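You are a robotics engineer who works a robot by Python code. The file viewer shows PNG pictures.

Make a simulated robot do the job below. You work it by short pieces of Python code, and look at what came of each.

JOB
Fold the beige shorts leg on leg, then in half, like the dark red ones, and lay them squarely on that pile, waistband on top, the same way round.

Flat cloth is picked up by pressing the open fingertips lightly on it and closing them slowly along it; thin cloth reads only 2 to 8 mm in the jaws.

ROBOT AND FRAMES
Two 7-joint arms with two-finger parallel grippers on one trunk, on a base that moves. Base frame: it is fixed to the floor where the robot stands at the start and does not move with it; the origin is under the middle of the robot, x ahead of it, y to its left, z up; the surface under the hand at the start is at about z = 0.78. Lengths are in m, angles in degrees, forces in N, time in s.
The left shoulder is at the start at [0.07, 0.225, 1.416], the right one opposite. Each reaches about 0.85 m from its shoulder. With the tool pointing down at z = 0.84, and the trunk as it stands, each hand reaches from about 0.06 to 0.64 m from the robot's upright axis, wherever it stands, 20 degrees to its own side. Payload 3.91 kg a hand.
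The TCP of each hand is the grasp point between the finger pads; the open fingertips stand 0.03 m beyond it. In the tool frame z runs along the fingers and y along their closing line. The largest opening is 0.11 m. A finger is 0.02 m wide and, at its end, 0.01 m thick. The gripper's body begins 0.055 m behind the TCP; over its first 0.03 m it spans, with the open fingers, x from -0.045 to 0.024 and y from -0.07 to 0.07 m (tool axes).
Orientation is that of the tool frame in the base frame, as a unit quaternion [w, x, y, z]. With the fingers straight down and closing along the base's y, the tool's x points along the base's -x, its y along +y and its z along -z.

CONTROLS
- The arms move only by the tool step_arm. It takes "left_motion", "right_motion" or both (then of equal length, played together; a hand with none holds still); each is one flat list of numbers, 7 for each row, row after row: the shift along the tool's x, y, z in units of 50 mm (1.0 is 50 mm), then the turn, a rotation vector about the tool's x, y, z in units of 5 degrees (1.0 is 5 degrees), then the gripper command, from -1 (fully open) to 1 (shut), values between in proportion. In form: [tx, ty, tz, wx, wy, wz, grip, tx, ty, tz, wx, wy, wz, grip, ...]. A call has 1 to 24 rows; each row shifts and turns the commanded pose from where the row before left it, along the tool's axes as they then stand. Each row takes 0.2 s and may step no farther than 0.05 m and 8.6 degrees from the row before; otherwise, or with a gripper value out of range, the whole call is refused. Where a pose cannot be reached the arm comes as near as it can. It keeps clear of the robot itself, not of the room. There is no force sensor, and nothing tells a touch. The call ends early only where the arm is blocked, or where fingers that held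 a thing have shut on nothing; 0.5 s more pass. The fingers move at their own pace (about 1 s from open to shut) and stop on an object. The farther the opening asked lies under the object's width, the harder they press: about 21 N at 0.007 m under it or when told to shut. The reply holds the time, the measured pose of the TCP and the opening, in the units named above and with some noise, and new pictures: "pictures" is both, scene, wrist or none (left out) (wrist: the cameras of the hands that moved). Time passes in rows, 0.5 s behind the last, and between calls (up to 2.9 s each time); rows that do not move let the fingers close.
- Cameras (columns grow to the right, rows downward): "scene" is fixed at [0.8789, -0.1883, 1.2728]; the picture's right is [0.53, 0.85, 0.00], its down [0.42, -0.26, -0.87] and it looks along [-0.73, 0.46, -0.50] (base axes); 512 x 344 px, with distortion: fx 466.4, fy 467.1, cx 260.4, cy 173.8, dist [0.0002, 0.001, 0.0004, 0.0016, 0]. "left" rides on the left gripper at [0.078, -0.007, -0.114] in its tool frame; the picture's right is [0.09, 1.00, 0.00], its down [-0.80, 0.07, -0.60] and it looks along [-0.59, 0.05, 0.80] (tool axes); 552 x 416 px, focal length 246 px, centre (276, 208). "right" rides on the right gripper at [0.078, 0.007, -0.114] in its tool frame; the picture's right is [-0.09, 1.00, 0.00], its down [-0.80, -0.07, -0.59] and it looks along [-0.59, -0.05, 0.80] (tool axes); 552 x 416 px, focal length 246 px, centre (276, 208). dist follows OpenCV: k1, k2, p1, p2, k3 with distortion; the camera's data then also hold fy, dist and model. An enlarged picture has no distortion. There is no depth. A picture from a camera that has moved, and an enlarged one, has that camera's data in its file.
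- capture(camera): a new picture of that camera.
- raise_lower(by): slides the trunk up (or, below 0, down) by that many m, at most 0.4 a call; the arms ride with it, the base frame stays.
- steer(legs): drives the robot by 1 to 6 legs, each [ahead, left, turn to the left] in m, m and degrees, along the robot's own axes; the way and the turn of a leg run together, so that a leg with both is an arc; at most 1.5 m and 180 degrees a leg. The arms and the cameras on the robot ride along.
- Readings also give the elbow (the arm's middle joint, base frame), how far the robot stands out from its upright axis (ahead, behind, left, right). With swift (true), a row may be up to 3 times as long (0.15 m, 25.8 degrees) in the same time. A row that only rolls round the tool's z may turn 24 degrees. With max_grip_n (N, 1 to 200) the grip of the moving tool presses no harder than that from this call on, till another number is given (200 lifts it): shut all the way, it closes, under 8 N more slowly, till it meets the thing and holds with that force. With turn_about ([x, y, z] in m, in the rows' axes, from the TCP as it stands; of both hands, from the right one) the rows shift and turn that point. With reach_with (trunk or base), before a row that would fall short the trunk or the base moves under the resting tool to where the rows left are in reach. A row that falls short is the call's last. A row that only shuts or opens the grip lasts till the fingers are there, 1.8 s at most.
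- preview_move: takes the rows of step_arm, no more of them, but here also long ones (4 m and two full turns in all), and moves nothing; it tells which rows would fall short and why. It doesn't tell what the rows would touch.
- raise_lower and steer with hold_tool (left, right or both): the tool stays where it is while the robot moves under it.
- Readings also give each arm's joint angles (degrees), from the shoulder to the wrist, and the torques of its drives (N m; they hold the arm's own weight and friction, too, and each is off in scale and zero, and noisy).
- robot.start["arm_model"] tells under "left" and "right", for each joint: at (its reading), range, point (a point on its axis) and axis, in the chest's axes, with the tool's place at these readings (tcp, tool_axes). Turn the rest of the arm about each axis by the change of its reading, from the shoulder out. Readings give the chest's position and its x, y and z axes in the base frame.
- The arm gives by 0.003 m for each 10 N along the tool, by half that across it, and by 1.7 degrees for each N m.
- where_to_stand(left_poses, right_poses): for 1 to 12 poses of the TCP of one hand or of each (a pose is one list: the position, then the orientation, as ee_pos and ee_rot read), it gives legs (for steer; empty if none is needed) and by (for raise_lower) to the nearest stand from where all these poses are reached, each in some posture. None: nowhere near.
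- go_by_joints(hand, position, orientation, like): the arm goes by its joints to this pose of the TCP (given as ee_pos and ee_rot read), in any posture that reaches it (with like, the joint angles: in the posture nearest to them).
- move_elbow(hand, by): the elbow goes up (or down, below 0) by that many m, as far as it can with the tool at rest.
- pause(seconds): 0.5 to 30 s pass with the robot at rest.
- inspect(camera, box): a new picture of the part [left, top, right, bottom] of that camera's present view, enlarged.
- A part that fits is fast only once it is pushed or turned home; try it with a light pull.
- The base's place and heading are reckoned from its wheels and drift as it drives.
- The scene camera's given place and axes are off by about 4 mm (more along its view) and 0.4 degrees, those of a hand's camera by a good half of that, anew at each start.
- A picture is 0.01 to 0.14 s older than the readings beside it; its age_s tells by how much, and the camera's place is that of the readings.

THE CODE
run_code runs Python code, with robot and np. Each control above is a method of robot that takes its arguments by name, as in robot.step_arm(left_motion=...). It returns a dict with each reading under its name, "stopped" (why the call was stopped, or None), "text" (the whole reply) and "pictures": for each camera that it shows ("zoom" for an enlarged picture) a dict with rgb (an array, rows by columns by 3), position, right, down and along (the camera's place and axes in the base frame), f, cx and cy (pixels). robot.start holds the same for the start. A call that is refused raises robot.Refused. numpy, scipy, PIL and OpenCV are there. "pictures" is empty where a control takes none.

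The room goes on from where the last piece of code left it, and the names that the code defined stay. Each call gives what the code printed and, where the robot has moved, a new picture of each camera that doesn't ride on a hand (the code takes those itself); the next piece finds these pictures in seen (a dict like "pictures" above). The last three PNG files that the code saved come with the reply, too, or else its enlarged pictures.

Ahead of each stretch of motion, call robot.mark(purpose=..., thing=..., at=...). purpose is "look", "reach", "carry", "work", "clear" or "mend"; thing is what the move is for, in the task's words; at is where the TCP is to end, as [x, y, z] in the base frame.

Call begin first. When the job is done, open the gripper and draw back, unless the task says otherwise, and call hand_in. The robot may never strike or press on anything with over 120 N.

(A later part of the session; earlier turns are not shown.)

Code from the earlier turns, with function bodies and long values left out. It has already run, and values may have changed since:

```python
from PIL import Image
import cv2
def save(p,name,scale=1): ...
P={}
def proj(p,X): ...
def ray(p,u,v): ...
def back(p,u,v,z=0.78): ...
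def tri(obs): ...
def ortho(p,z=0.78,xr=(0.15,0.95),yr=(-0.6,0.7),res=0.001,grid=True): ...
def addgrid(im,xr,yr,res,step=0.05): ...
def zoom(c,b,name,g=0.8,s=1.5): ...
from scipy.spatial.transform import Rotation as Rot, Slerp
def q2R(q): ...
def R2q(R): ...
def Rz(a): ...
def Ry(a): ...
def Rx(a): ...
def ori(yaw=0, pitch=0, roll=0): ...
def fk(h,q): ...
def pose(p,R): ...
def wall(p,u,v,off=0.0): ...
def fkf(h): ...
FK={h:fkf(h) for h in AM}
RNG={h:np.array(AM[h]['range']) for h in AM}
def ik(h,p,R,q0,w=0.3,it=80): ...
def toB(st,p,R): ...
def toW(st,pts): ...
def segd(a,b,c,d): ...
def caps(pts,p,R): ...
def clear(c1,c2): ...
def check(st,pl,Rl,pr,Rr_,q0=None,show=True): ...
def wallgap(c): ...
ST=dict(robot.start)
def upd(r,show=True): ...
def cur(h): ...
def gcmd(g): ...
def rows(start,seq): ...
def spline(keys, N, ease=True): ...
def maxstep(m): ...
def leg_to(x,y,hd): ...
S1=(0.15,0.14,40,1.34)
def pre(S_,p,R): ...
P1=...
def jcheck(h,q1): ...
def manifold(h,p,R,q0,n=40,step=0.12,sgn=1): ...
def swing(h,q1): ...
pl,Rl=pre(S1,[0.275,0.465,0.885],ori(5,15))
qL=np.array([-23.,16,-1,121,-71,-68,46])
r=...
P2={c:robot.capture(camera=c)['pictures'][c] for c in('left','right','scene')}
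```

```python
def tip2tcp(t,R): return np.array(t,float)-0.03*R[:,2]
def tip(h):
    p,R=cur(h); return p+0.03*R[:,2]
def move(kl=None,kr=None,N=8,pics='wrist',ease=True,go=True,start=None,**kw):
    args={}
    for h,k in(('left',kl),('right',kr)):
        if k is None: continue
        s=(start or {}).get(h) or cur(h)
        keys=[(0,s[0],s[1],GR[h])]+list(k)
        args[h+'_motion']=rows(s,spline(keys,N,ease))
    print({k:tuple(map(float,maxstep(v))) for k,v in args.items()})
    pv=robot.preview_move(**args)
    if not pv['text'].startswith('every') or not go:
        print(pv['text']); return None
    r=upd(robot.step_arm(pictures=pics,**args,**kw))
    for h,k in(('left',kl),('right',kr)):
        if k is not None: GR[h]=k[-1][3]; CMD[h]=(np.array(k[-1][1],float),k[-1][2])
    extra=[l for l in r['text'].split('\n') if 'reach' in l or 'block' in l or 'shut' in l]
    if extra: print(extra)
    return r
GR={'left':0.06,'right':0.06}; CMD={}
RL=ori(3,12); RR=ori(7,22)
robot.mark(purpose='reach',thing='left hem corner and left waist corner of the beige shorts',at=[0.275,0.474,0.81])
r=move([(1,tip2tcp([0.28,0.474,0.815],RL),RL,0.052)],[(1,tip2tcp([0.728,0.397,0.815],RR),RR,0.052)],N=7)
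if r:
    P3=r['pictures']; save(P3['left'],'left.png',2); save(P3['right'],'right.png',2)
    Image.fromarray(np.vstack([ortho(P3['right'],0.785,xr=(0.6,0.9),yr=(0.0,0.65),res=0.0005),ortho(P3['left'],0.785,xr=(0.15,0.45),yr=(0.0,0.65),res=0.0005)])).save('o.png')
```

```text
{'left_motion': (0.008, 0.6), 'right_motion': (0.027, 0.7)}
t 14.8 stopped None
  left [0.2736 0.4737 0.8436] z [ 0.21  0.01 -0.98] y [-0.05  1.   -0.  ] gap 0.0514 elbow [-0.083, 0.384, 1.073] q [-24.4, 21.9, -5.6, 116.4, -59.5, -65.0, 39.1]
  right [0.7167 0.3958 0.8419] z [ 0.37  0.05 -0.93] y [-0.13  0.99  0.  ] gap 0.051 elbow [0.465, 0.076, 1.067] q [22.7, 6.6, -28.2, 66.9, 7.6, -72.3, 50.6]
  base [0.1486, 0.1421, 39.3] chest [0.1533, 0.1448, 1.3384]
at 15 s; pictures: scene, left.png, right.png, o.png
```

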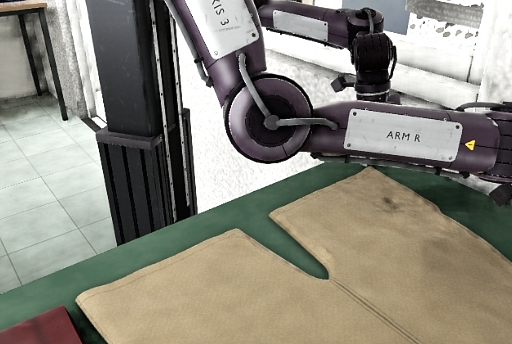

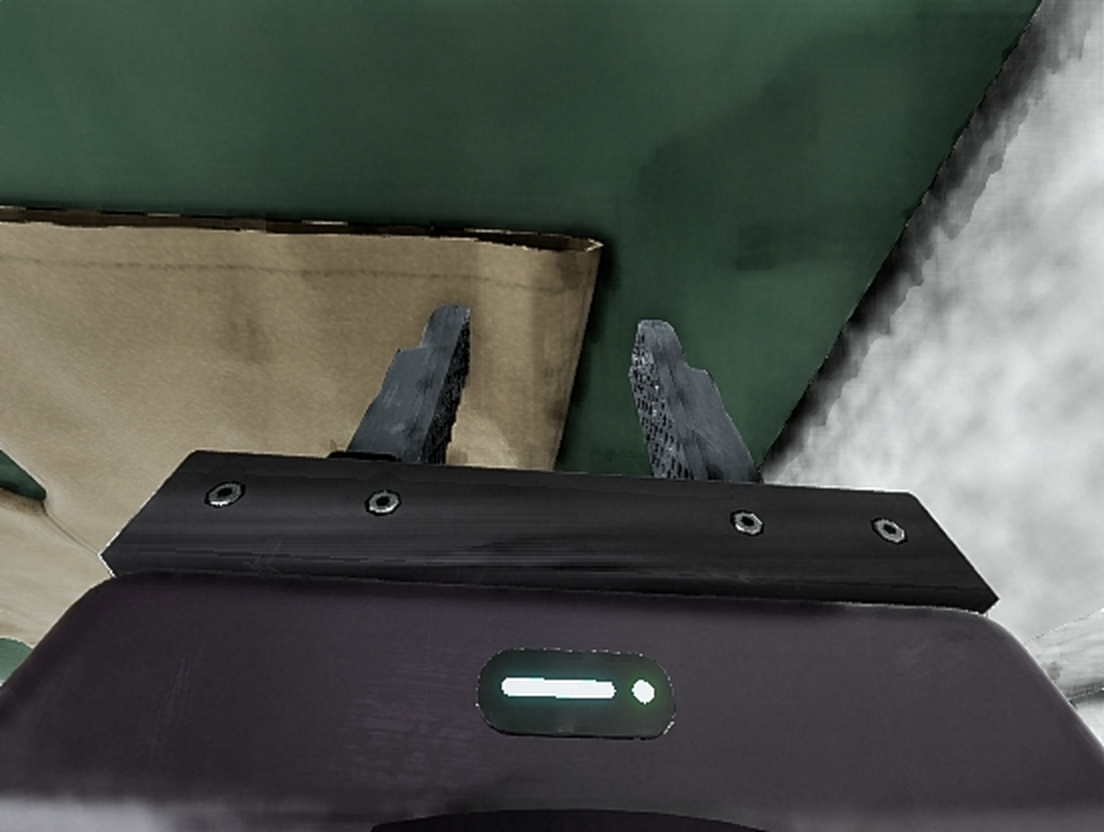

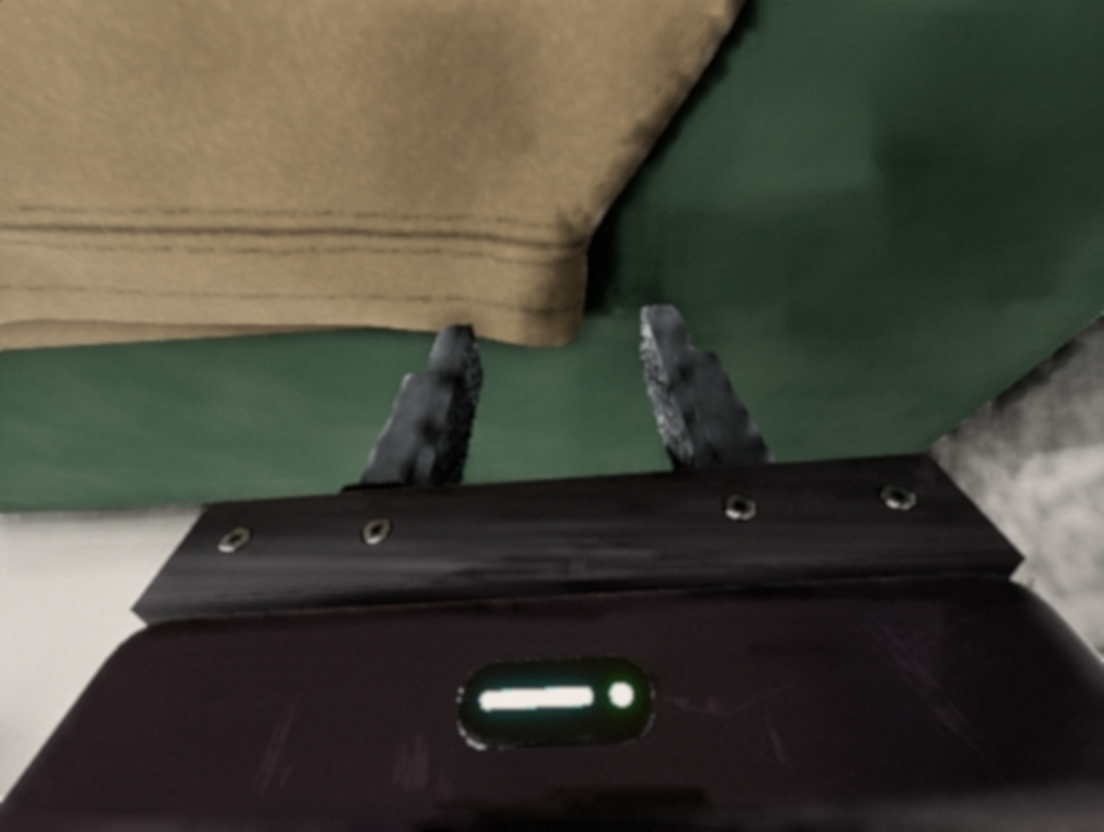

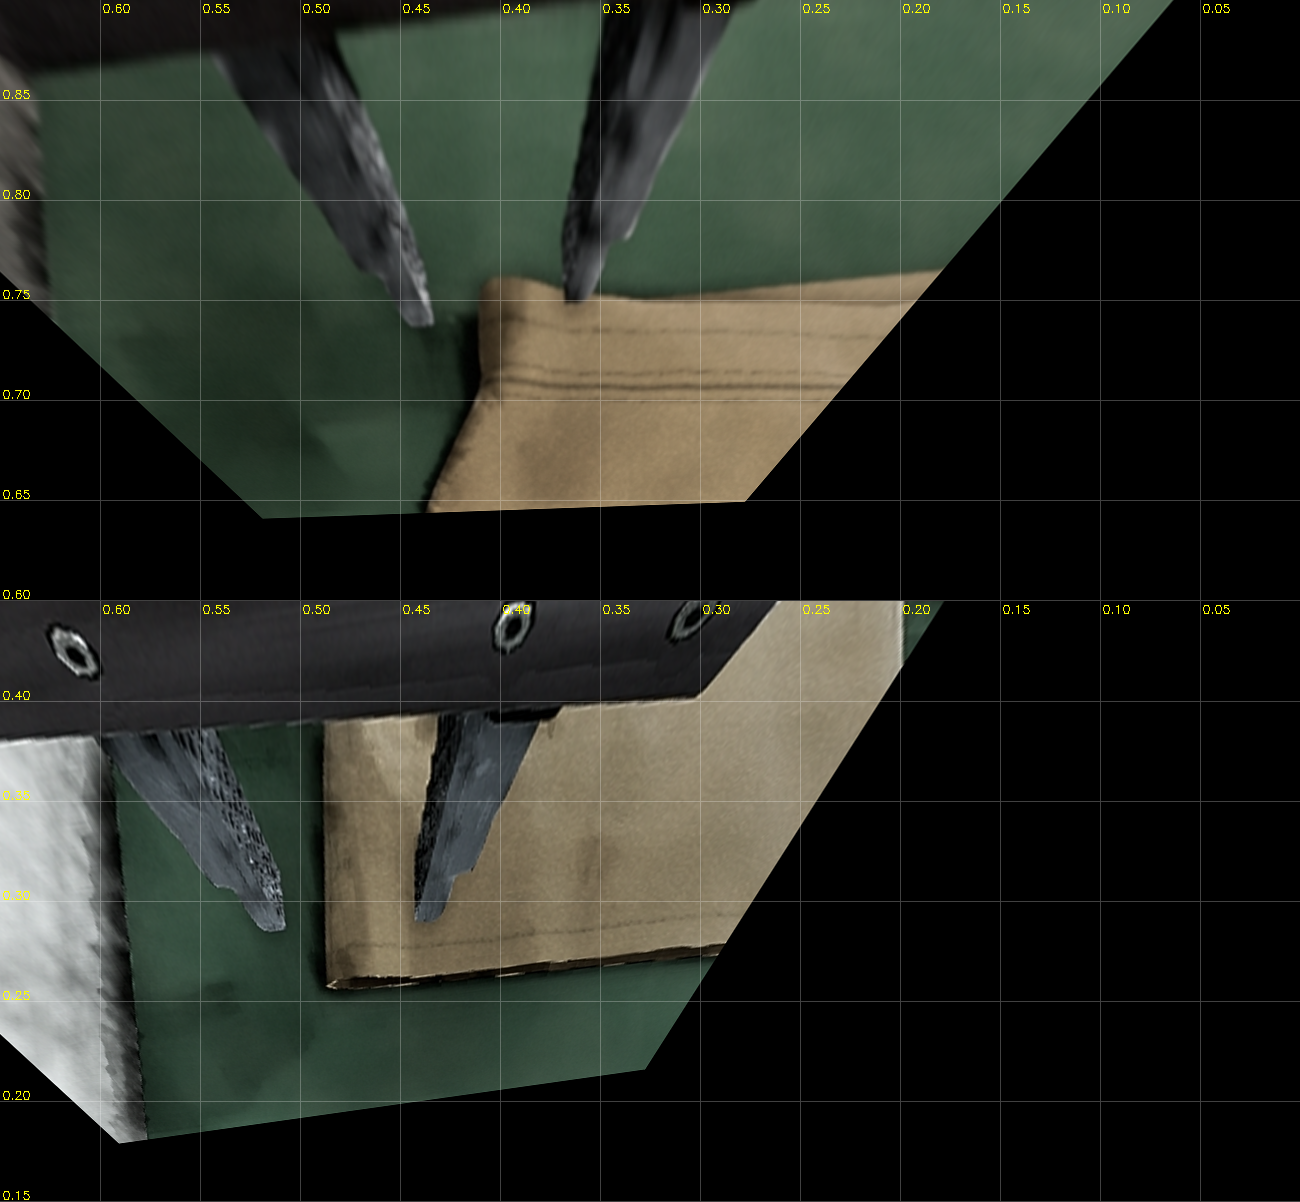

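```python
print('hem corner',tri([(P2['left'],627/2,156/2),(P3['left'],603/2,244/2)]))
print('crotch',tri([(P2['left'],82/2,415/2),(P3['left'],46/2,501/2)]))
print('waist seam end',tri([(P2['right'],598/2,103/2),(P3['right'],588/2,242/2)]))
def sweep(pa,pb,xr,yr,zs=np.arange(0.765,0.81,0.001)):
    sc=[]
    for z in zs:
        A=[cv2.cvtColor(ortho(p,z,xr,yr,0.0005,False),cv2.COLOR_RGB2GRAY).astype(np.float32) for p in(pa,pb)]
        A=[cv2.GaussianBlur(x,(0,0),1.5)-cv2.GaussianBlur(x,(0,0),8) for x in A]
        sc.append(np.corrcoef(A[0].ravel(),A[1].ravel())[0,1])
    i=int(np.argmax(sc)); return round(zs[i],4),round(sc[i],2)
print('left cloth',sweep(P2['left'],P3['left'],(0.275,0.33),(0.30,0.40)))
print('left hem',sweep(P2['left'],P3['left'],(0.245,0.28),(0.33,0.50)))
print('left table edge',sweep(P2['left'],P3['left'],(0.2,0.29),(0.56,0.59)))
print('left table edge 0',sweep(P['left'],P3['left'],(0.26,0.30),(0.56,0.595)))
print('right band',sweep(P2['right'],P3['right'],(0.69,0.74),(0.25,0.34)))
print('right lower edge',sweep(P2['right'],P3['right'],(0.752,0.78),(0.2,0.3)))
print('inseam',sweep(P['left'],P['right'],(0.31,0.44),(0.12,0.23)))
print('front edge',sweep(P1['left'],P['scene'],(0.21,0.26),(-0.15,0.1)))
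T0={h:np.array(ST[h+'_joint torques']) for h in('left','right')}; print(T0)
```

```text
hem corner (array([0.25471413, 0.48611553, 0.79024936]), [array([0.5, 0.3]), array([-0.5, -0.2])])
crotch (array([0.47250447, 0.18852389, 0.78424085]), [array([0.9, 0.4]), array([-0.9, -0.4])])
waist seam end (array([0.70040071, 0.40773157, 0.79576155]), [array([0.3, 0.1]), array([-0.5, -0.1])])
left cloth (np.float64(0.792), np.float64(0.66))
left hem (np.float64(0.795), np.float64(0.85))
left table edge (np.float64(0.793), np.float64(0.64))
left table edge 0 (np.float64(0.773), np.float64(0.71))
right band (np.float64(0.795), np.float64(0.94))
right lower edge (np.float64(0.788), np.float64(0.97))
inseam (np.float64(0.788), np.float64(0.74))
front edge (np.float64(0.775), np.float64(0.1))
{'left': array([3.23, 2.39, 2.07, 7.52, 0.28, 0.11, 0.  ]), 'right': array([14.26, -1.42,  2.25,  6.82,  0.46,  0.24,  0.11])}
at 15 s; pictures: none, as the robot has not moved
```

```python
robot.mark(purpose='reach',thing='left hem corner and left waist corner of the beige shorts',at=[0.274,0.474,0.811])
r=move([(1,tip2tcp([0.28,0.473,0.782],RL),RL,0.052)],[(1,tip2tcp([0.726,0.395,0.7838],RR),RR,0.052)],N=6)
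def press():
    for h in('left','right'):
        print(h,'tip',tip(h).round(4),'err',(cur(h)[0]-CMD[h][0]).round(4),'dT',(np.array(ST[h+'_joint torques'])-T0[h]).round(2))
press()
P4=r['pictures']; save(P4['left'],'left.png',2); save(P4['right'],'right.png',2)
```

```text
{'left_motion': (0.007, 0.0), 'right_motion': (0.006, 0.1)}
t 16.4 stopped None
  left [0.2736 0.4724 0.8133] z [ 0.21  0.01 -0.98] y [-0.05  1.   -0.01] gap 0.0512 elbow [-0.091, 0.402, 1.081] q [-23.9, 26.4, -11.7, 111.8, -46.9, -60.5, 33.1]
  right [0.7151 0.3944 0.8138] z [ 0.38  0.04 -0.93] y [-0.12  0.99 -0.01] gap 0.051 elbow [0.465, 0.083, 1.068] q [23.4, 5.7, -29.7, 61.0, 8.8, -67.7, 51.6]
  base [0.1486, 0.1421, 39.3] chest [0.1524, 0.1441, 1.3387]
left tip [0.2799 0.4726 0.784 ] err [-0.0002 -0.0003  0.002 ] dT [-1.54  0.22 -0.47 -2.27 -0.16 -0.14  0.03]
right tip [0.7264 0.3956 0.786 ] err [0.0003 0.0008 0.0022] dT [-1.3  -0.46 -0.6  -1.32 -0.08 -0.1   0.05]
at 16 s; pictures: scene, left.png, right.png
```

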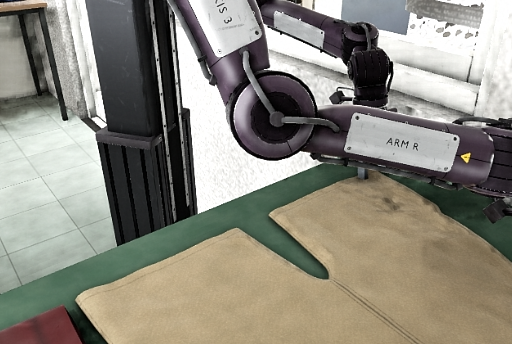

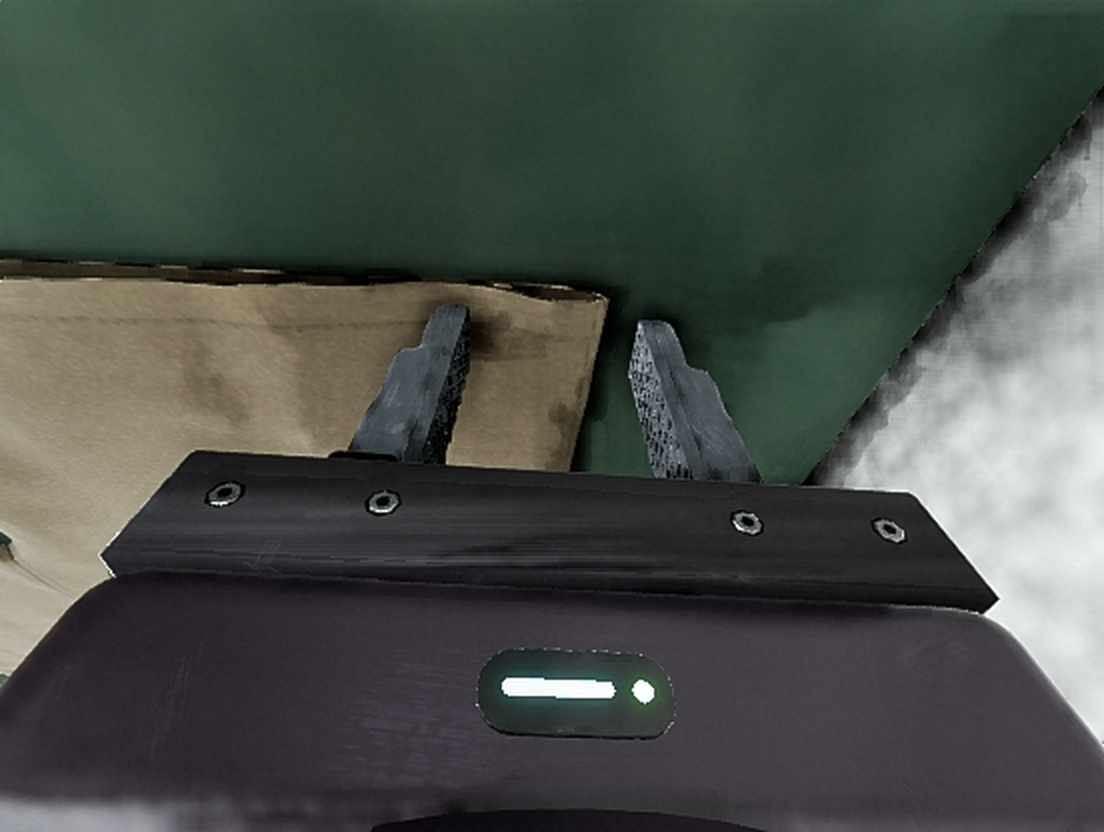

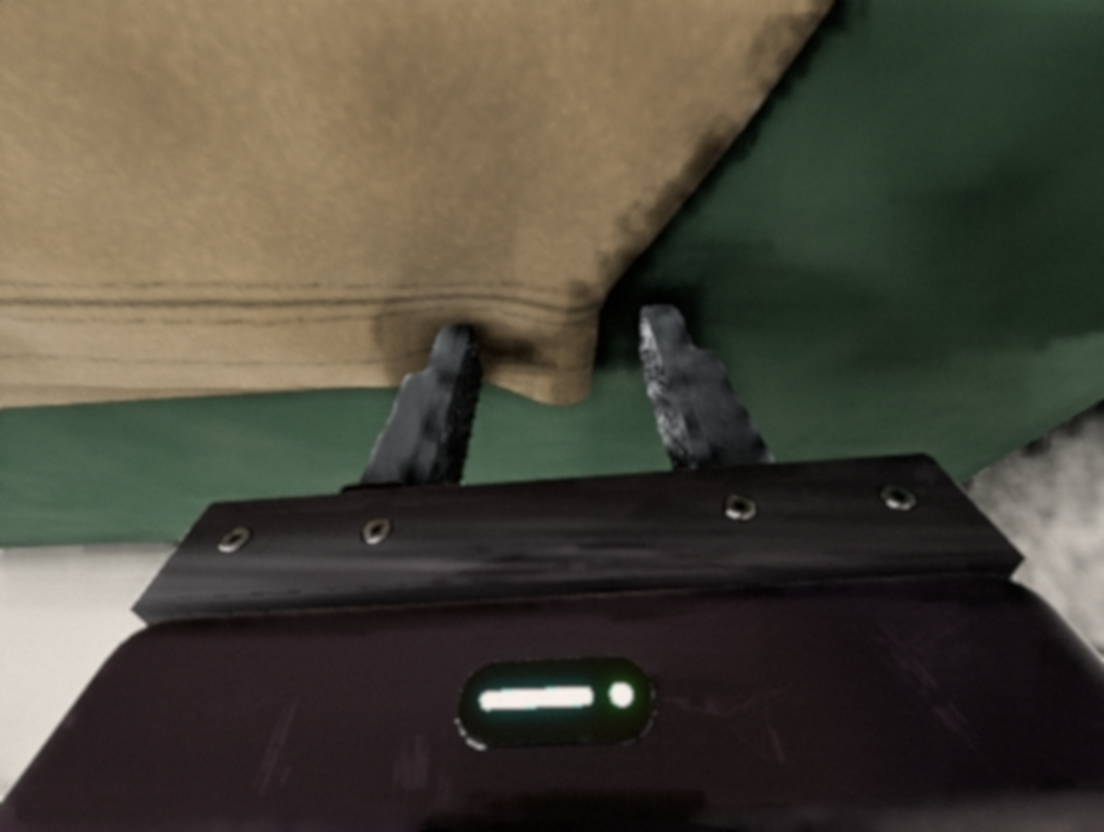

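```python
robot.mark(purpose='reach',thing='pinch the left hem and waist corners of the beige shorts',at=[0.274,0.455,0.811])
def pinch(dl,dr,N=9,hold=3,dz=-0.001):
    args={}
    for h,d in(('left',dl),('right',dr)):
        if d is None: continue
        p,R=CMD[h]; g=GR[h]
        seq=[(p+np.array(d)*min(1,max(0,(k-0.5))/(N-0.5))+[0,0,dz*min(1,k/2)],R,g*(1-k/N)) for k in range(1,N+1)]
        seq+= [(p+np.array(d)+[0,0,dz],R,0.0)]*hold
        args[h+'_motion']=rows((p,R),seq); CMD[h]=(seq[-1][0],R); GR[h]=0.0
    return upd(robot.step_arm(pictures='wrist',**args))
r=pinch(-0.018*RL[:,1],-0.018*RR[:,1]); press()
P5=r['pictures']; save(P5['left'],'left.png',2); save(P5['right'],'right.png',2)
```

```text
t 18.9 stopped None
  left [0.2758 0.4565 0.8135] z [ 0.22  0.02 -0.98] y [-0.06  1.    0.01] gap 0.0076 elbow [-0.098, 0.406, 1.086] q [-25.0, 28.2, -16.1, 113.5, -39.8, -61.0, 31.6]
  right [0.7159 0.3791 0.8139] z [ 0.38  0.05 -0.92] y [-0.12  0.99  0.01] gap 0.0076 elbow [0.46, 0.066, 1.062] q [20.5, 7.5, -28.1, 65.0, 8.3, -67.5, 51.0]
  base [0.1486, 0.1422, 39.3] chest [0.1518, 0.1445, 1.3385]
left tip [0.2823 0.4571 0.7842] err [0.0011 0.0018 0.0032] dT [-4.92  1.29 -2.23 -3.42 -0.59 -0.24 -0.04]
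right tip [0.7273 0.3807 0.7862] err [-0.0011  0.0033  0.0033] dT [-4.44  2.88 -0.02 -2.72  0.15 -0.59  0.  ]
at 19 s; pictures: scene, left.png, right.png
```

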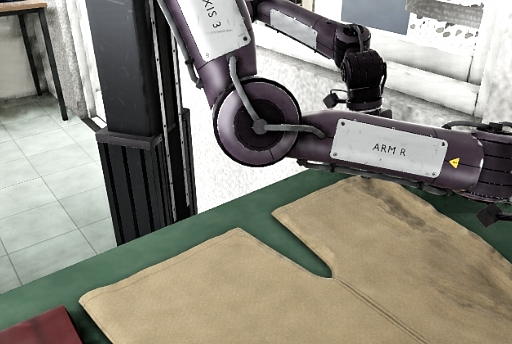

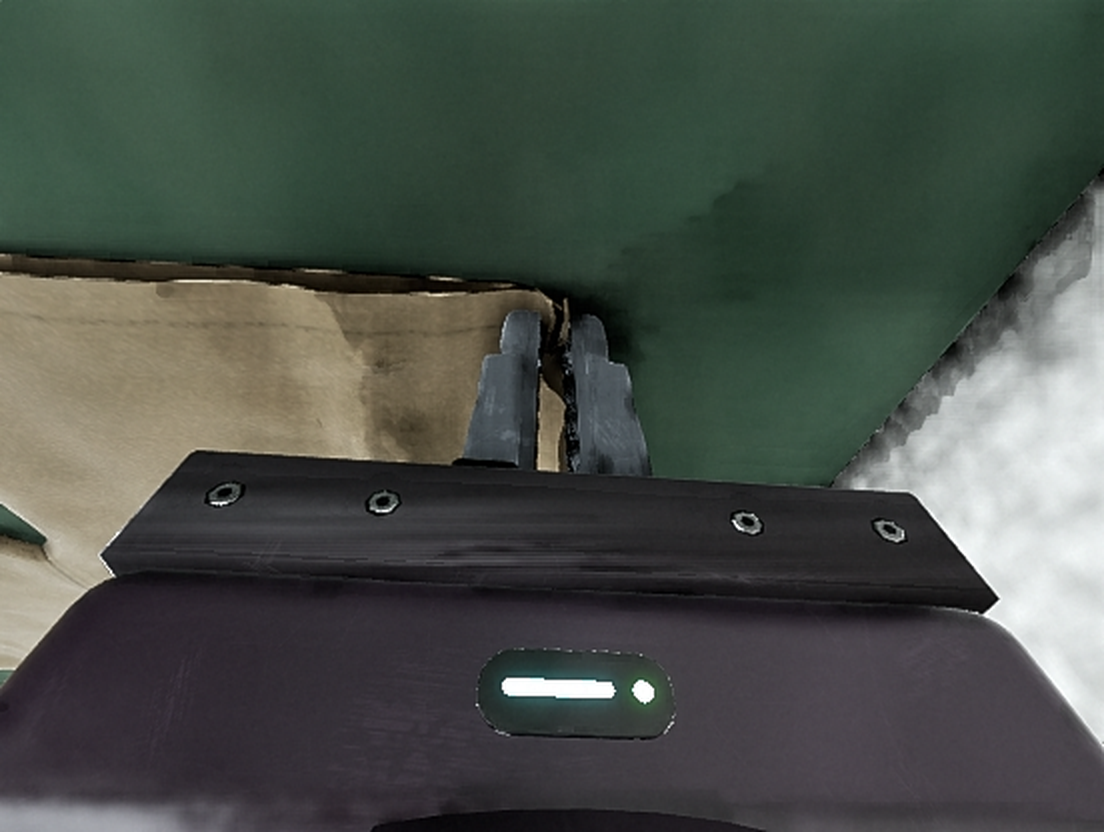

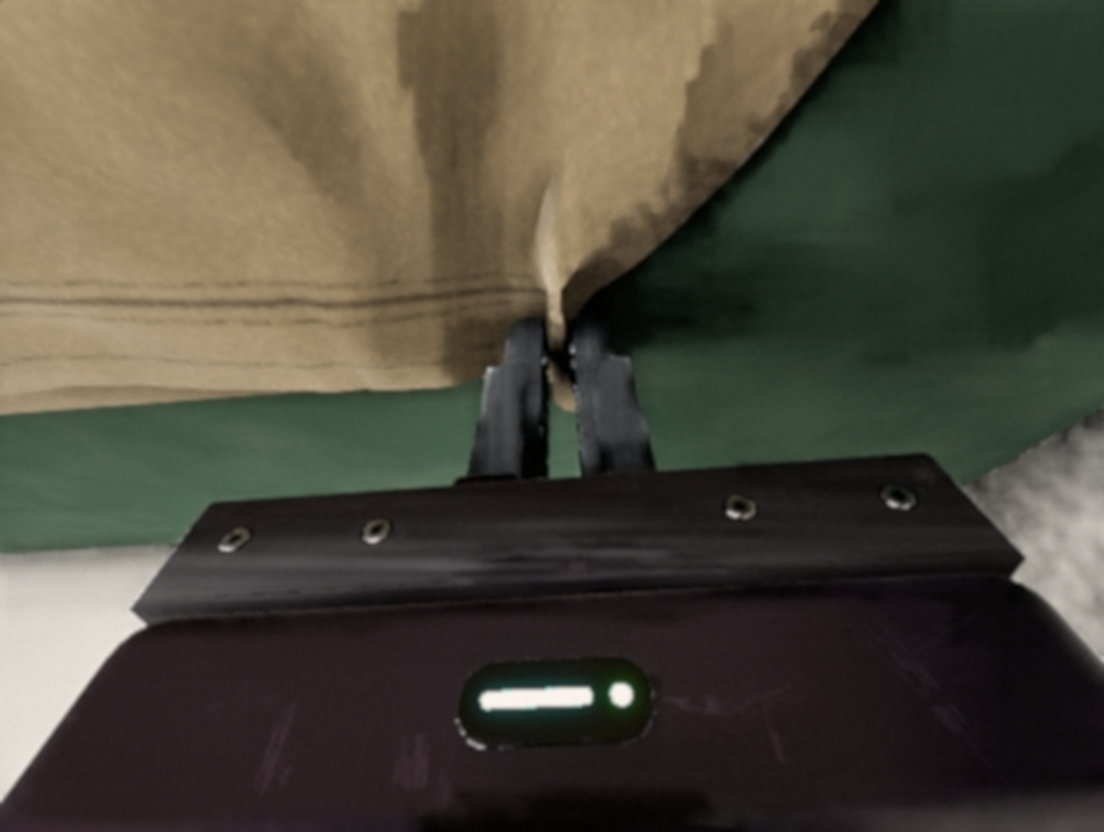

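```python
vh=np.array([-0.09,0.996,0]); uh=np.array([0.996,0.09,0]); ez=np.array([0,0,1.])
cL=np.array([0.308,0.178,0.785]); cR=np.array([0.742,0.213,0.785])
RL1=ori(10,8,-5); RR1=ori(7,22,0)
A1=cL+0.165*vh+0.17*ez; B1=cR+0.135*vh+0.085*ez
D=np.array([0.015,-0.28,0])
def K(t,tp,R,g=0.0): return (t,tip2tcp(tp,R),R,g)
k1l=[K(0.45,cL+0.245*vh+0.085*ez,ori(6,10,-2)),K(1,A1,RL1)]
k1r=[K(0.45,cR+0.158*vh+0.04*ez,RR),K(1,B1,RR1)]
for rl in (0,15,25):
    RL3=ori(15,5,rl); RR3=ori(7,22,20)
    A3=cL-0.275*vh+0.025*ez-D; B3=cR-0.165*vh+0.025*ez-D
    sl=spline([(0,*cur('left'),0)]+k1l,10)+spline([K(0,A1,RL1),K(1,A3,RL3)],10)
    sr=spline([(0,*cur('right'),0)]+k1r,10)+spline([K(0,B1,RR1),K(1,B3,RR3)],10)
    print(rl,robot.preview_move(left_motion=rows(cur('left'),sl),right_motion=rows(cur('right'),sr))['text'])
b=ST['robot x, y, heading']; s2=(b[0]+D[0],b[1]+D[1],b[2],1.338)
check(s2,tip2tcp(A3+D,RL3),RL3,tip2tcp(B3+D,RR3),RR3,{h:ST[h+'_joint angles'] for h in GR})
```

```text
0 every row is in reach
15 left hand would fall short: row 13, 14, 15, 16, 17, 18, 19, 20 (row 13: joint 5, 7 at its end (1 is at the shoulder); short by 0.018 m and 2.0 degrees; another posture of the arm reaches the last pose; with reach_with the robot looks for a place from which the rows are in reach)
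25 left hand would fall short: row 12, 13, 14, 15, 16, 17, 18, 19, 20 (row 12: joint 5, 7 at its end (1 is at the shoulder); short by 0.005 m and 1.0 degrees; another posture of the arm reaches the last pose; with reach_with the robot looks for a place from which the rows are in reach)
   left [  12.    1.  -93.   90.   -7. -110.   73.] err 0.000 elbow [0.13 0.1  1.04] wall 0.44
   right [  9.  19. -12.  81. -28. -52.  78.] err 0.000 elbow [ 0.47 -0.3   1.06] wall 0.59
   gap 0.098
at 19 s; pictures: scene
```

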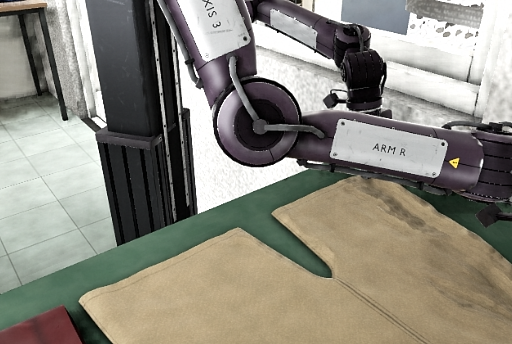

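```python
robot.mark(purpose='work',thing='fold the left leg of the beige shorts onto the right leg',at=[float(v) for v in tip2tcp(A1,RL1)])
r=move(k1l,k1r,N=11,start=CMD)
P6=r['pictures']; save(P6['left'],'left.png',1.5); save(P6['right'],'right.png',1.5)
save(robot.capture(camera='scene')['pictures']['scene'],'scene.png',2)
```

```text
{'left_motion': (0.023, 1.1), 'right_motion': (0.01, 0.0)}
t 24.2 stopped None
  left [0.2893 0.3433 0.9836] z [ 0.15 -0.06 -0.99] y [-0.18  0.98 -0.08] gap 0.0029 elbow [0.175, 0.633, 1.28] q [79.2, 31.3, -106.6, 139.6, -75.3, -29.6, 166.0]
  right [0.7179 0.3463 0.8976] z [ 0.38  0.05 -0.93] y [-0.12  0.99  0.  ] gap 0.0059 elbow [0.456, 0.028, 1.055] q [15.0, 12.4, -23.1, 86.1, 7.1, -81.9, 47.5]
  base [0.1486, 0.1421, 39.3] chest [0.1546, 0.1445, 1.3379]
at 25 s; pictures: scene, left.png, right.png, scene.png
```

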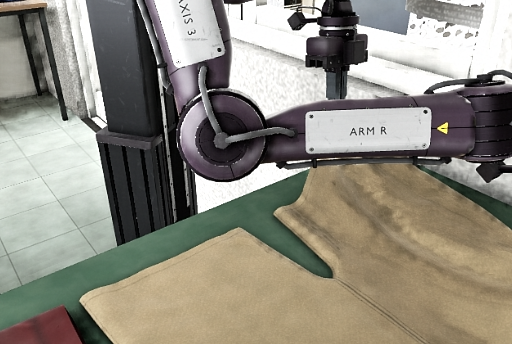

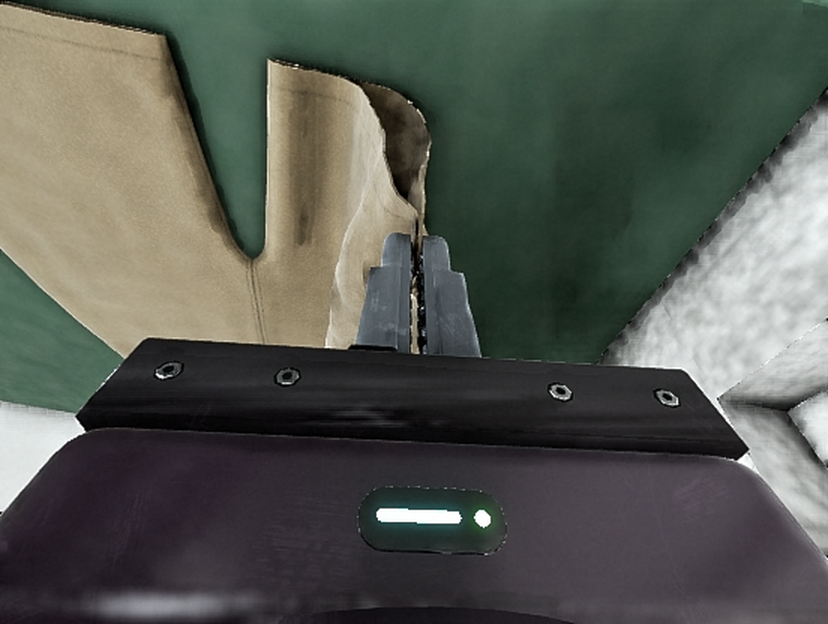

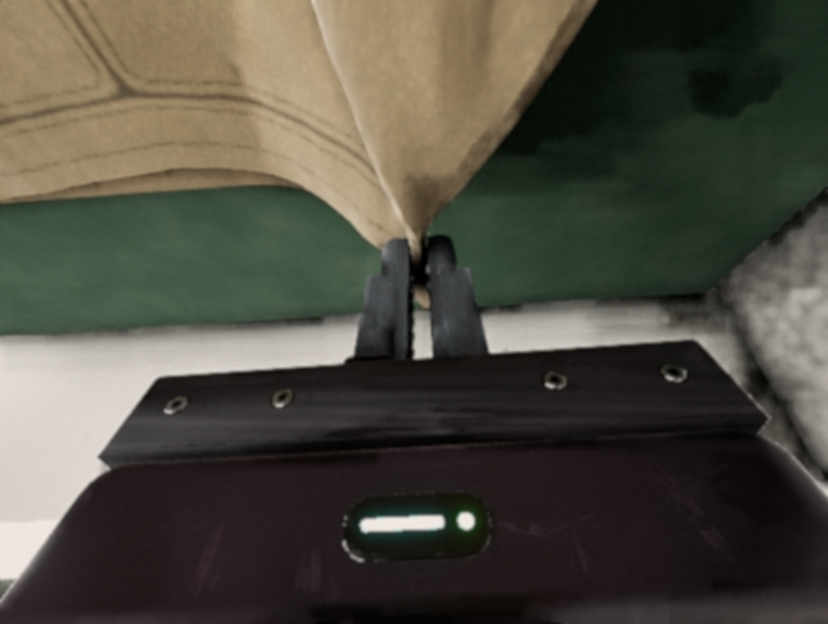

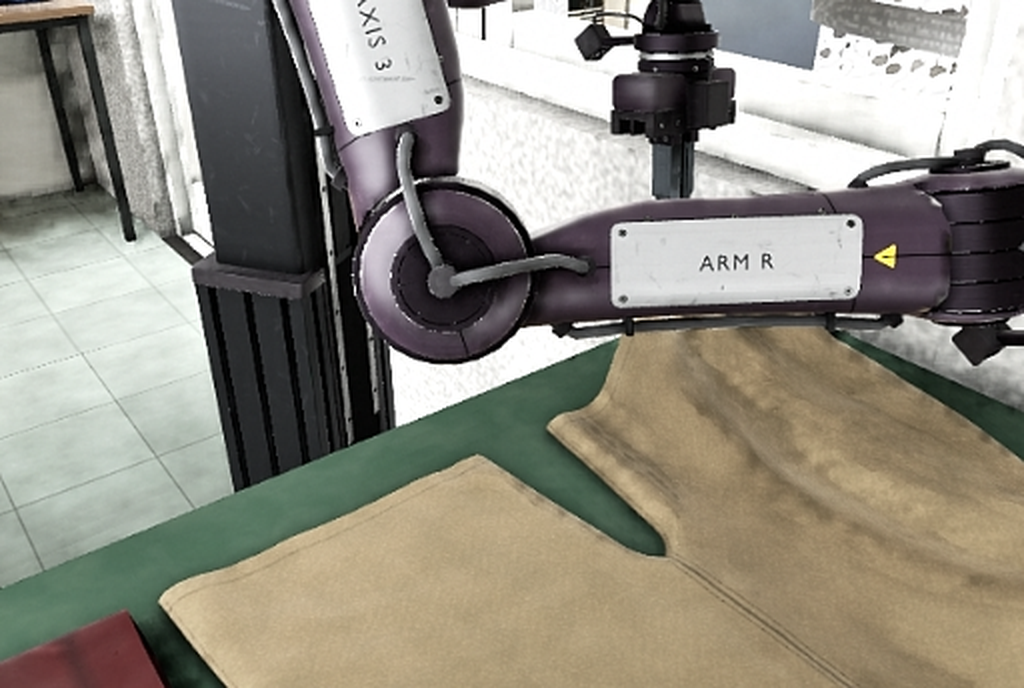

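```python
print(ST['left_joint torques'],ST['stands out'],(cur('left')[0]-CMD['left'][0]).round(4))
zoom('left',[216,90,336,190],'zl',0.8,1.5)
zoom('scene',[290,0,512,150],'zs',2.0,2)
for yaw,pit,rl in ((15,5,0),(15,5,15),(25,5,20),(25,-10,20),(35,0,25),(15,-10,10)):
    RL3=ori(yaw,pit,rl); RR3=ori(7,22,20)
    sl=spline([(0,*cur('left'),0),K(0.6,A1*0.4+A3*0.6+0.02*ez,ori(yaw*0.7+3,pit,0)),K(1,A3,RL3)],12)
    sr=spline([(0,*cur('right'),0),K(1,B3,RR3)],12)
    print(yaw,pit,rl,robot.preview_move(left_motion=rows(cur('left'),sl),right_motion=rows(cur('right'),sr))['text'])
```

```text
[11.25, 0.5, 5.7, 3.33, 0.3, 0.07, -0.02] [0.6, 0.26, 0.43, 0.35] [ 0.0007 -0.0009 -0.001 ]
15 5 0 left hand would fall short: row 4, 5, 6, 7 (row 4: joint 5, 7 at its end (1 is at the shoulder); short by 0.019 m and 1.0 degrees; another posture of the arm reaches the last pose; with reach_with the robot looks for a place from which the rows are in reach)
15 5 15 left hand would fall short: row 4, 5, 6, 7, 8, 9, 10, 11, 12 (row 4: joint 5, 7 at its end (1 is at the shoulder); short by 0.019 m and 1.0 degrees; another posture of the arm reaches the last pose; with reach_with the robot looks for a place from which the rows are in reach)
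25 5 20 left hand would fall short: row 3, 4, 5, 6, 7, 8, 9, 10, 11, 12 (row 3: joint 5, 7 at its end (1 is at the shoulder); short by 0.009 m and 1.0 degrees; another posture of the arm reaches the last pose; with reach_with the robot looks for a place from which the rows are in reach)
25 -10 20 left hand would fall short: row 4, 5, 6, 7, 8, 9, 10, 11, 12 (row 4: joint 5, 7 at its end (1 is at the shoulder); short by 0.018 m and 3.0 degrees; another posture of the arm reaches the last pose; with reach_with the robot looks for a place from which the rows are in reach)
35 0 25 left hand would fall short: row 3, 4, 5, 6, 7, 8, 9, 10, 11, 12 (row 3: joint 5, 7 at its end (1 is at the shoulder); short by 0.014 m and 3.0 degrees; another posture of the arm reaches the last pose; with reach_with the robot looks for a place from which the rows are in reach)
15 -10 10 left hand would fall short: row 6, 8, 9, 10, 12 (row 6: joint 5, 7 at its end (1 is at the shoulder); short by 0.022 m and 3.0 degrees; another posture of the arm reaches the last pose; with reach_with the robot looks for a place from which the rows are in reach)
at 25 s; pictures: scene, zl.png, zs.png
```

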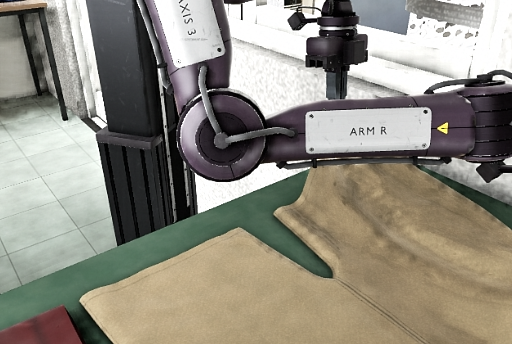

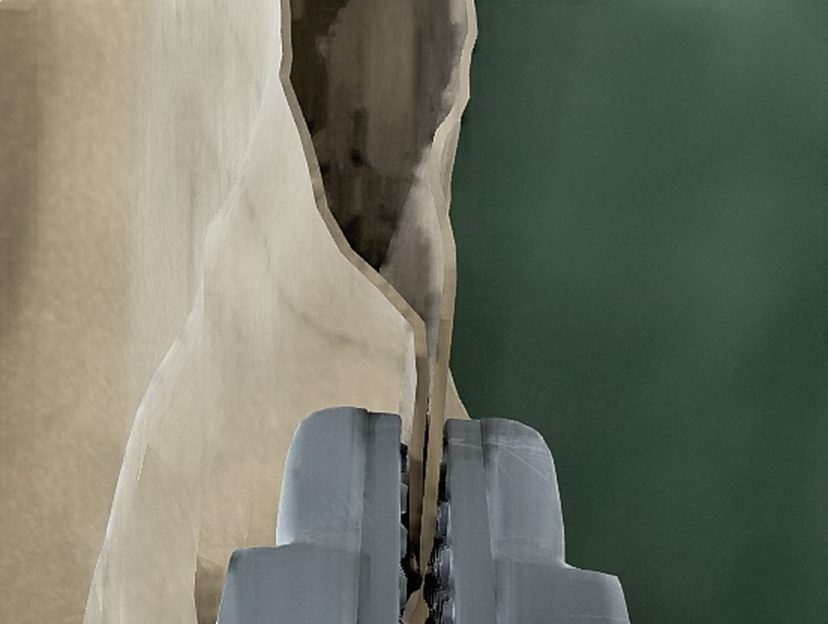

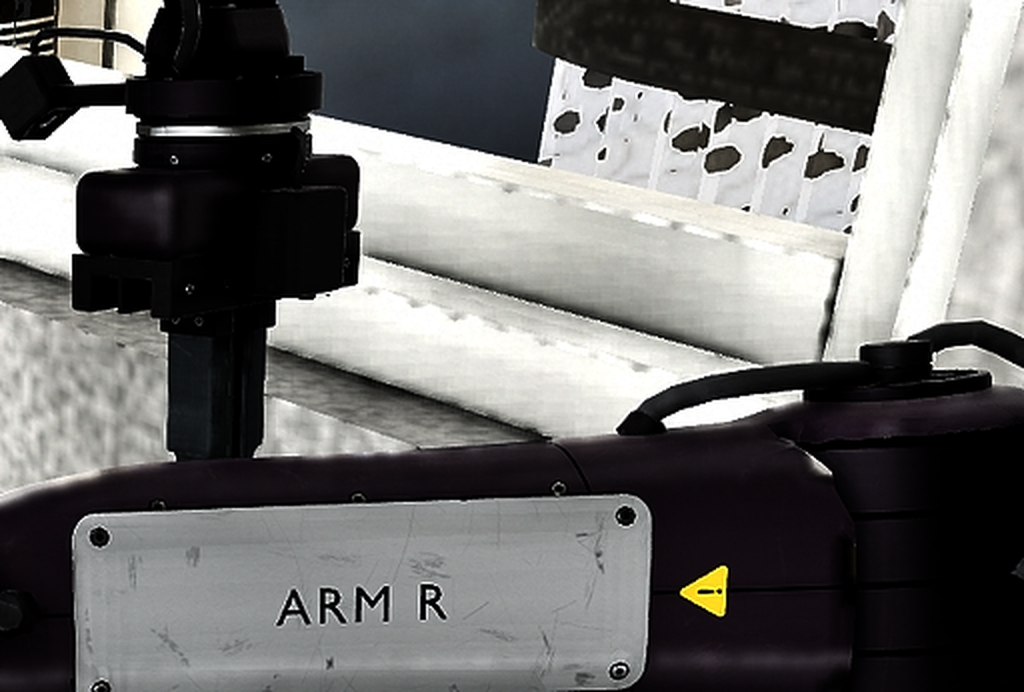

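```python
A3=cL-0.295*vh+0.025*ez-D
for yaw,pit,rl in ((5,10,0),(0,10,0),(-5,10,10),(0,15,15),(0,5,10),(-10,10,20),(5,20,20),(0,25,25)):
    RL3=ori(yaw,pit,rl); RR3=ori(7,22,20)
    sl=spline([(0,*cur('left'),0),K(0.5,A1*0.5+A3*0.5+0.01*ez,ori(yaw-3,pit,-5)),K(1,A3,RL3)],12)
    sr=spline([(0,*cur('right'),0),K(1,B3,RR3)],12)
    print(yaw,pit,rl,robot.preview_move(left_motion=rows(cur('left'),sl),right_motion=rows(cur('right'),sr))['text'][:170])
print(robot.where_to_stand(left_poses=[pose([0.36,-0.11,0.82],ori(5,10)),pose([0.52,0.19,0.81],ori(5,10))],right_poses=[pose([0.76,0.04,0.82],ori(5,22)),pose([0.55,-0.09,0.81],ori(5,10))])['text'])
```

```text
5 10 0 every row is in reach
0 10 0 every row is in reach
-5 10 10 left hand would fall short: row 7, 8, 9, 10, 11, 12 (row 7: the arm would meet the robot's body; short by 0.003 m and 0.0 degrees; another posture of the arm reaches the 
0 15 15 left hand would fall short: row 7, 8, 9, 10, 11, 12 (row 7: the arm would meet the robot's body; short by 0.02 m and 3.0 degrees; another posture of the arm reaches the l
0 5 10 left hand would fall short: row 8, 9, 10, 11, 12 (row 8: the arm would meet the robot's body; short by 0.019 m and 2.0 degrees; another posture of the arm reaches the las
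-10 10 20 left hand would fall short: row 7, 8, 9, 10, 11, 12 (row 7: the arm would meet the robot's body; short by 0.006 m and 1.0 degrees; another posture of the arm reaches the 
5 20 20 left hand would fall short: row 4, 5, 6, 7, 8, 9, 10, 11, 12 (row 4: the arm would meet the robot's body; short by 0.011 m and 1.0 degrees; another posture of the arm rea
0 25 25 left hand would fall short: row 4, 5, 6, 7, 8, 9, 10, 11, 12 (row 4: the arm would meet the robot's body; short by 0.019 m and 4.0 degrees; another posture of the arm rea
legs: [[-0.075, -0.15, 0.0]]
by: 0.0
at 25 s; pictures: scene
```

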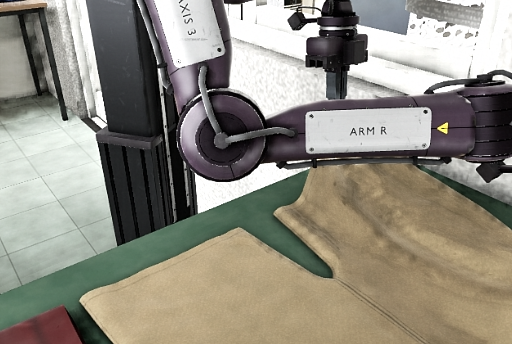

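```python
robot.mark(purpose='work',thing='fold the left leg of the beige shorts onto the right leg',at=[0.31,0.03,0.98])
b=ST['robot x, y, heading']
r=upd(robot.steer(legs=[leg_to(b[0]+0.036,b[1]-0.322,b[2]+5)]))
P7={c:robot.capture(camera=c)['pictures'][c] for c in('left','right','scene')}
save(P7['left'],'left.png',1.5); save(P7['right'],'right.png',1.5); save(P7['scene'],'scene.png',2)
print(tip('left'),tip('right'))
```

```text
t 27.8 stopped None
  left [0.3047 0.029  0.9836] z [ 0.15 -0.05 -0.99] y [-0.26  0.96 -0.09] gap 0.0029 elbow [0.165, 0.308, 1.279] q [79.1, 31.4, -106.5, 139.6, -75.3, -29.7, 165.9]
  right [0.732  0.0696 0.898 ] z [ 0.37  0.08 -0.93] y [-0.21  0.98 -0.  ] gap 0.0059 elbow [0.499, -0.27, 1.055] q [15.1, 12.4, -23.1, 86.1, 7.1, -82.1, 47.4]
  base [0.1835, -0.186, 44.6] chest [0.1882, -0.1807, 1.338]
[0.30929811 0.02757224 0.95398887] [0.74311841 0.07194567 0.87023529]
at 28 s; pictures: scene, left.png, right.png, scene.png
```

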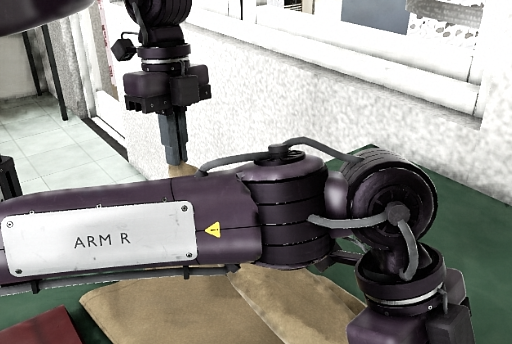

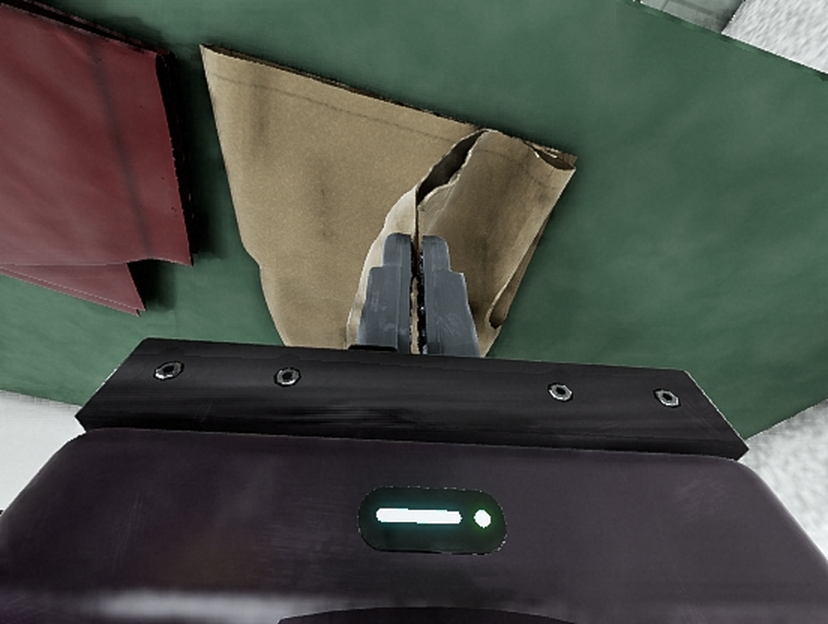

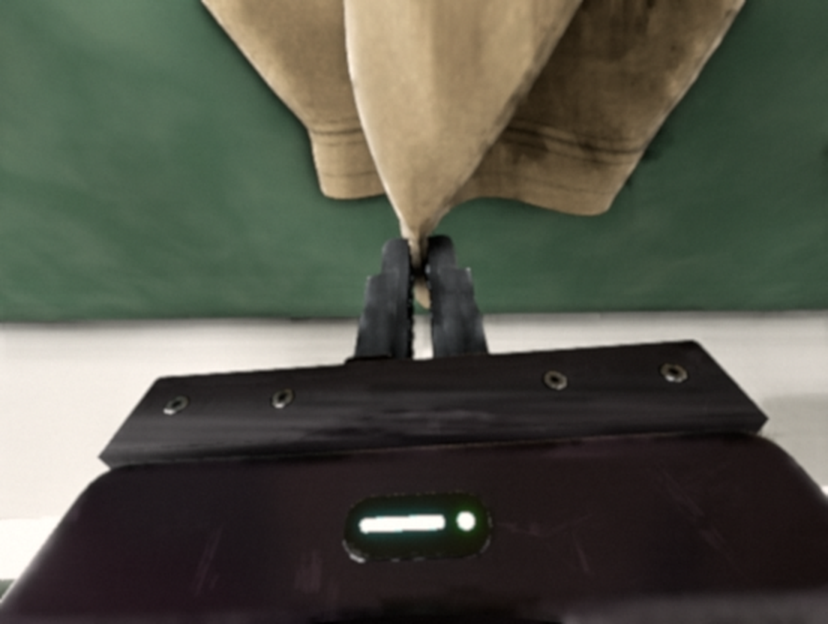

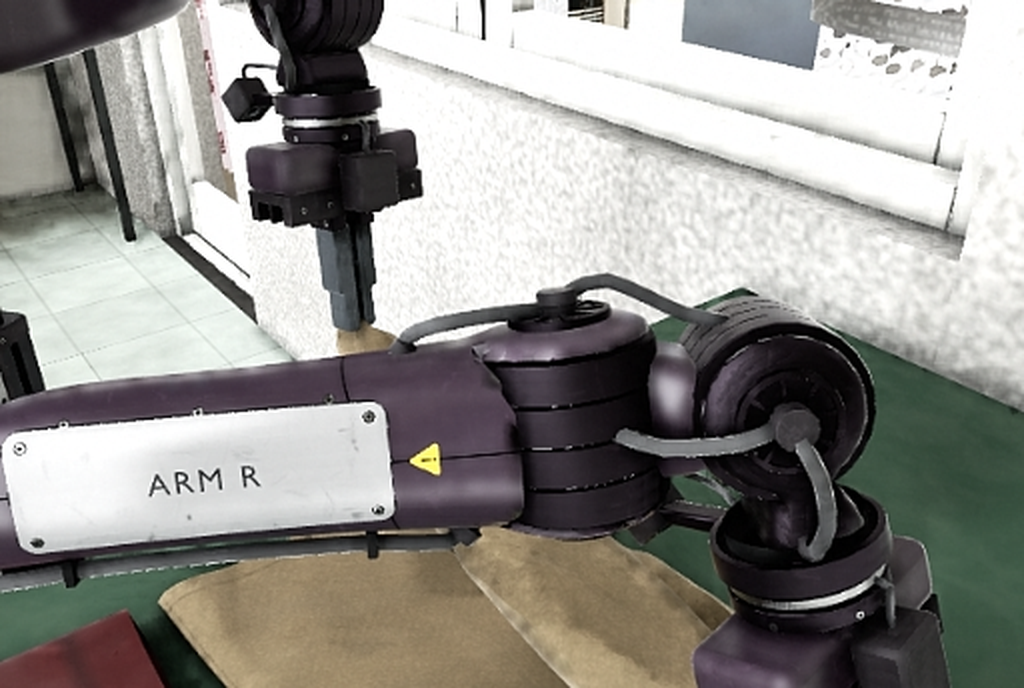

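```python
Image.fromarray(ortho(P7['left'],0.787,xr=(0.22,0.7),yr=(-0.4,0.3),res=0.0006)).save('o_left.png')
Image.fromarray(ortho(P7['right'],0.79,xr=(0.62,0.9),yr=(-0.15,0.3),res=0.0004)).save('o_right.png')
print(back(P7['left'],200/1.5,44/1.5,0.786),back(P7['left'],576/1.5,157/1.5,0.79),back(P7['right'],322/1.5,195/1.5,0.792),back(P7['right'],308/1.5,128/1.5,0.792))
print(back(P7['scene'],160/2,601/2,0.786))
zoom('right',[226,120,326,230],'zr',0.8,1.5)
```

```text
[ 0.31880108 -0.14667803  0.786     ] [0.28593963 0.1339597  0.79      ] [0.77995373 0.02309783 0.792     ] [0.7363642  0.01965536 0.792     ]
[ 0.32871025 -0.14579749  0.786     ]
at 28 s; pictures: o_left.png, o_right.png, zr.png
```

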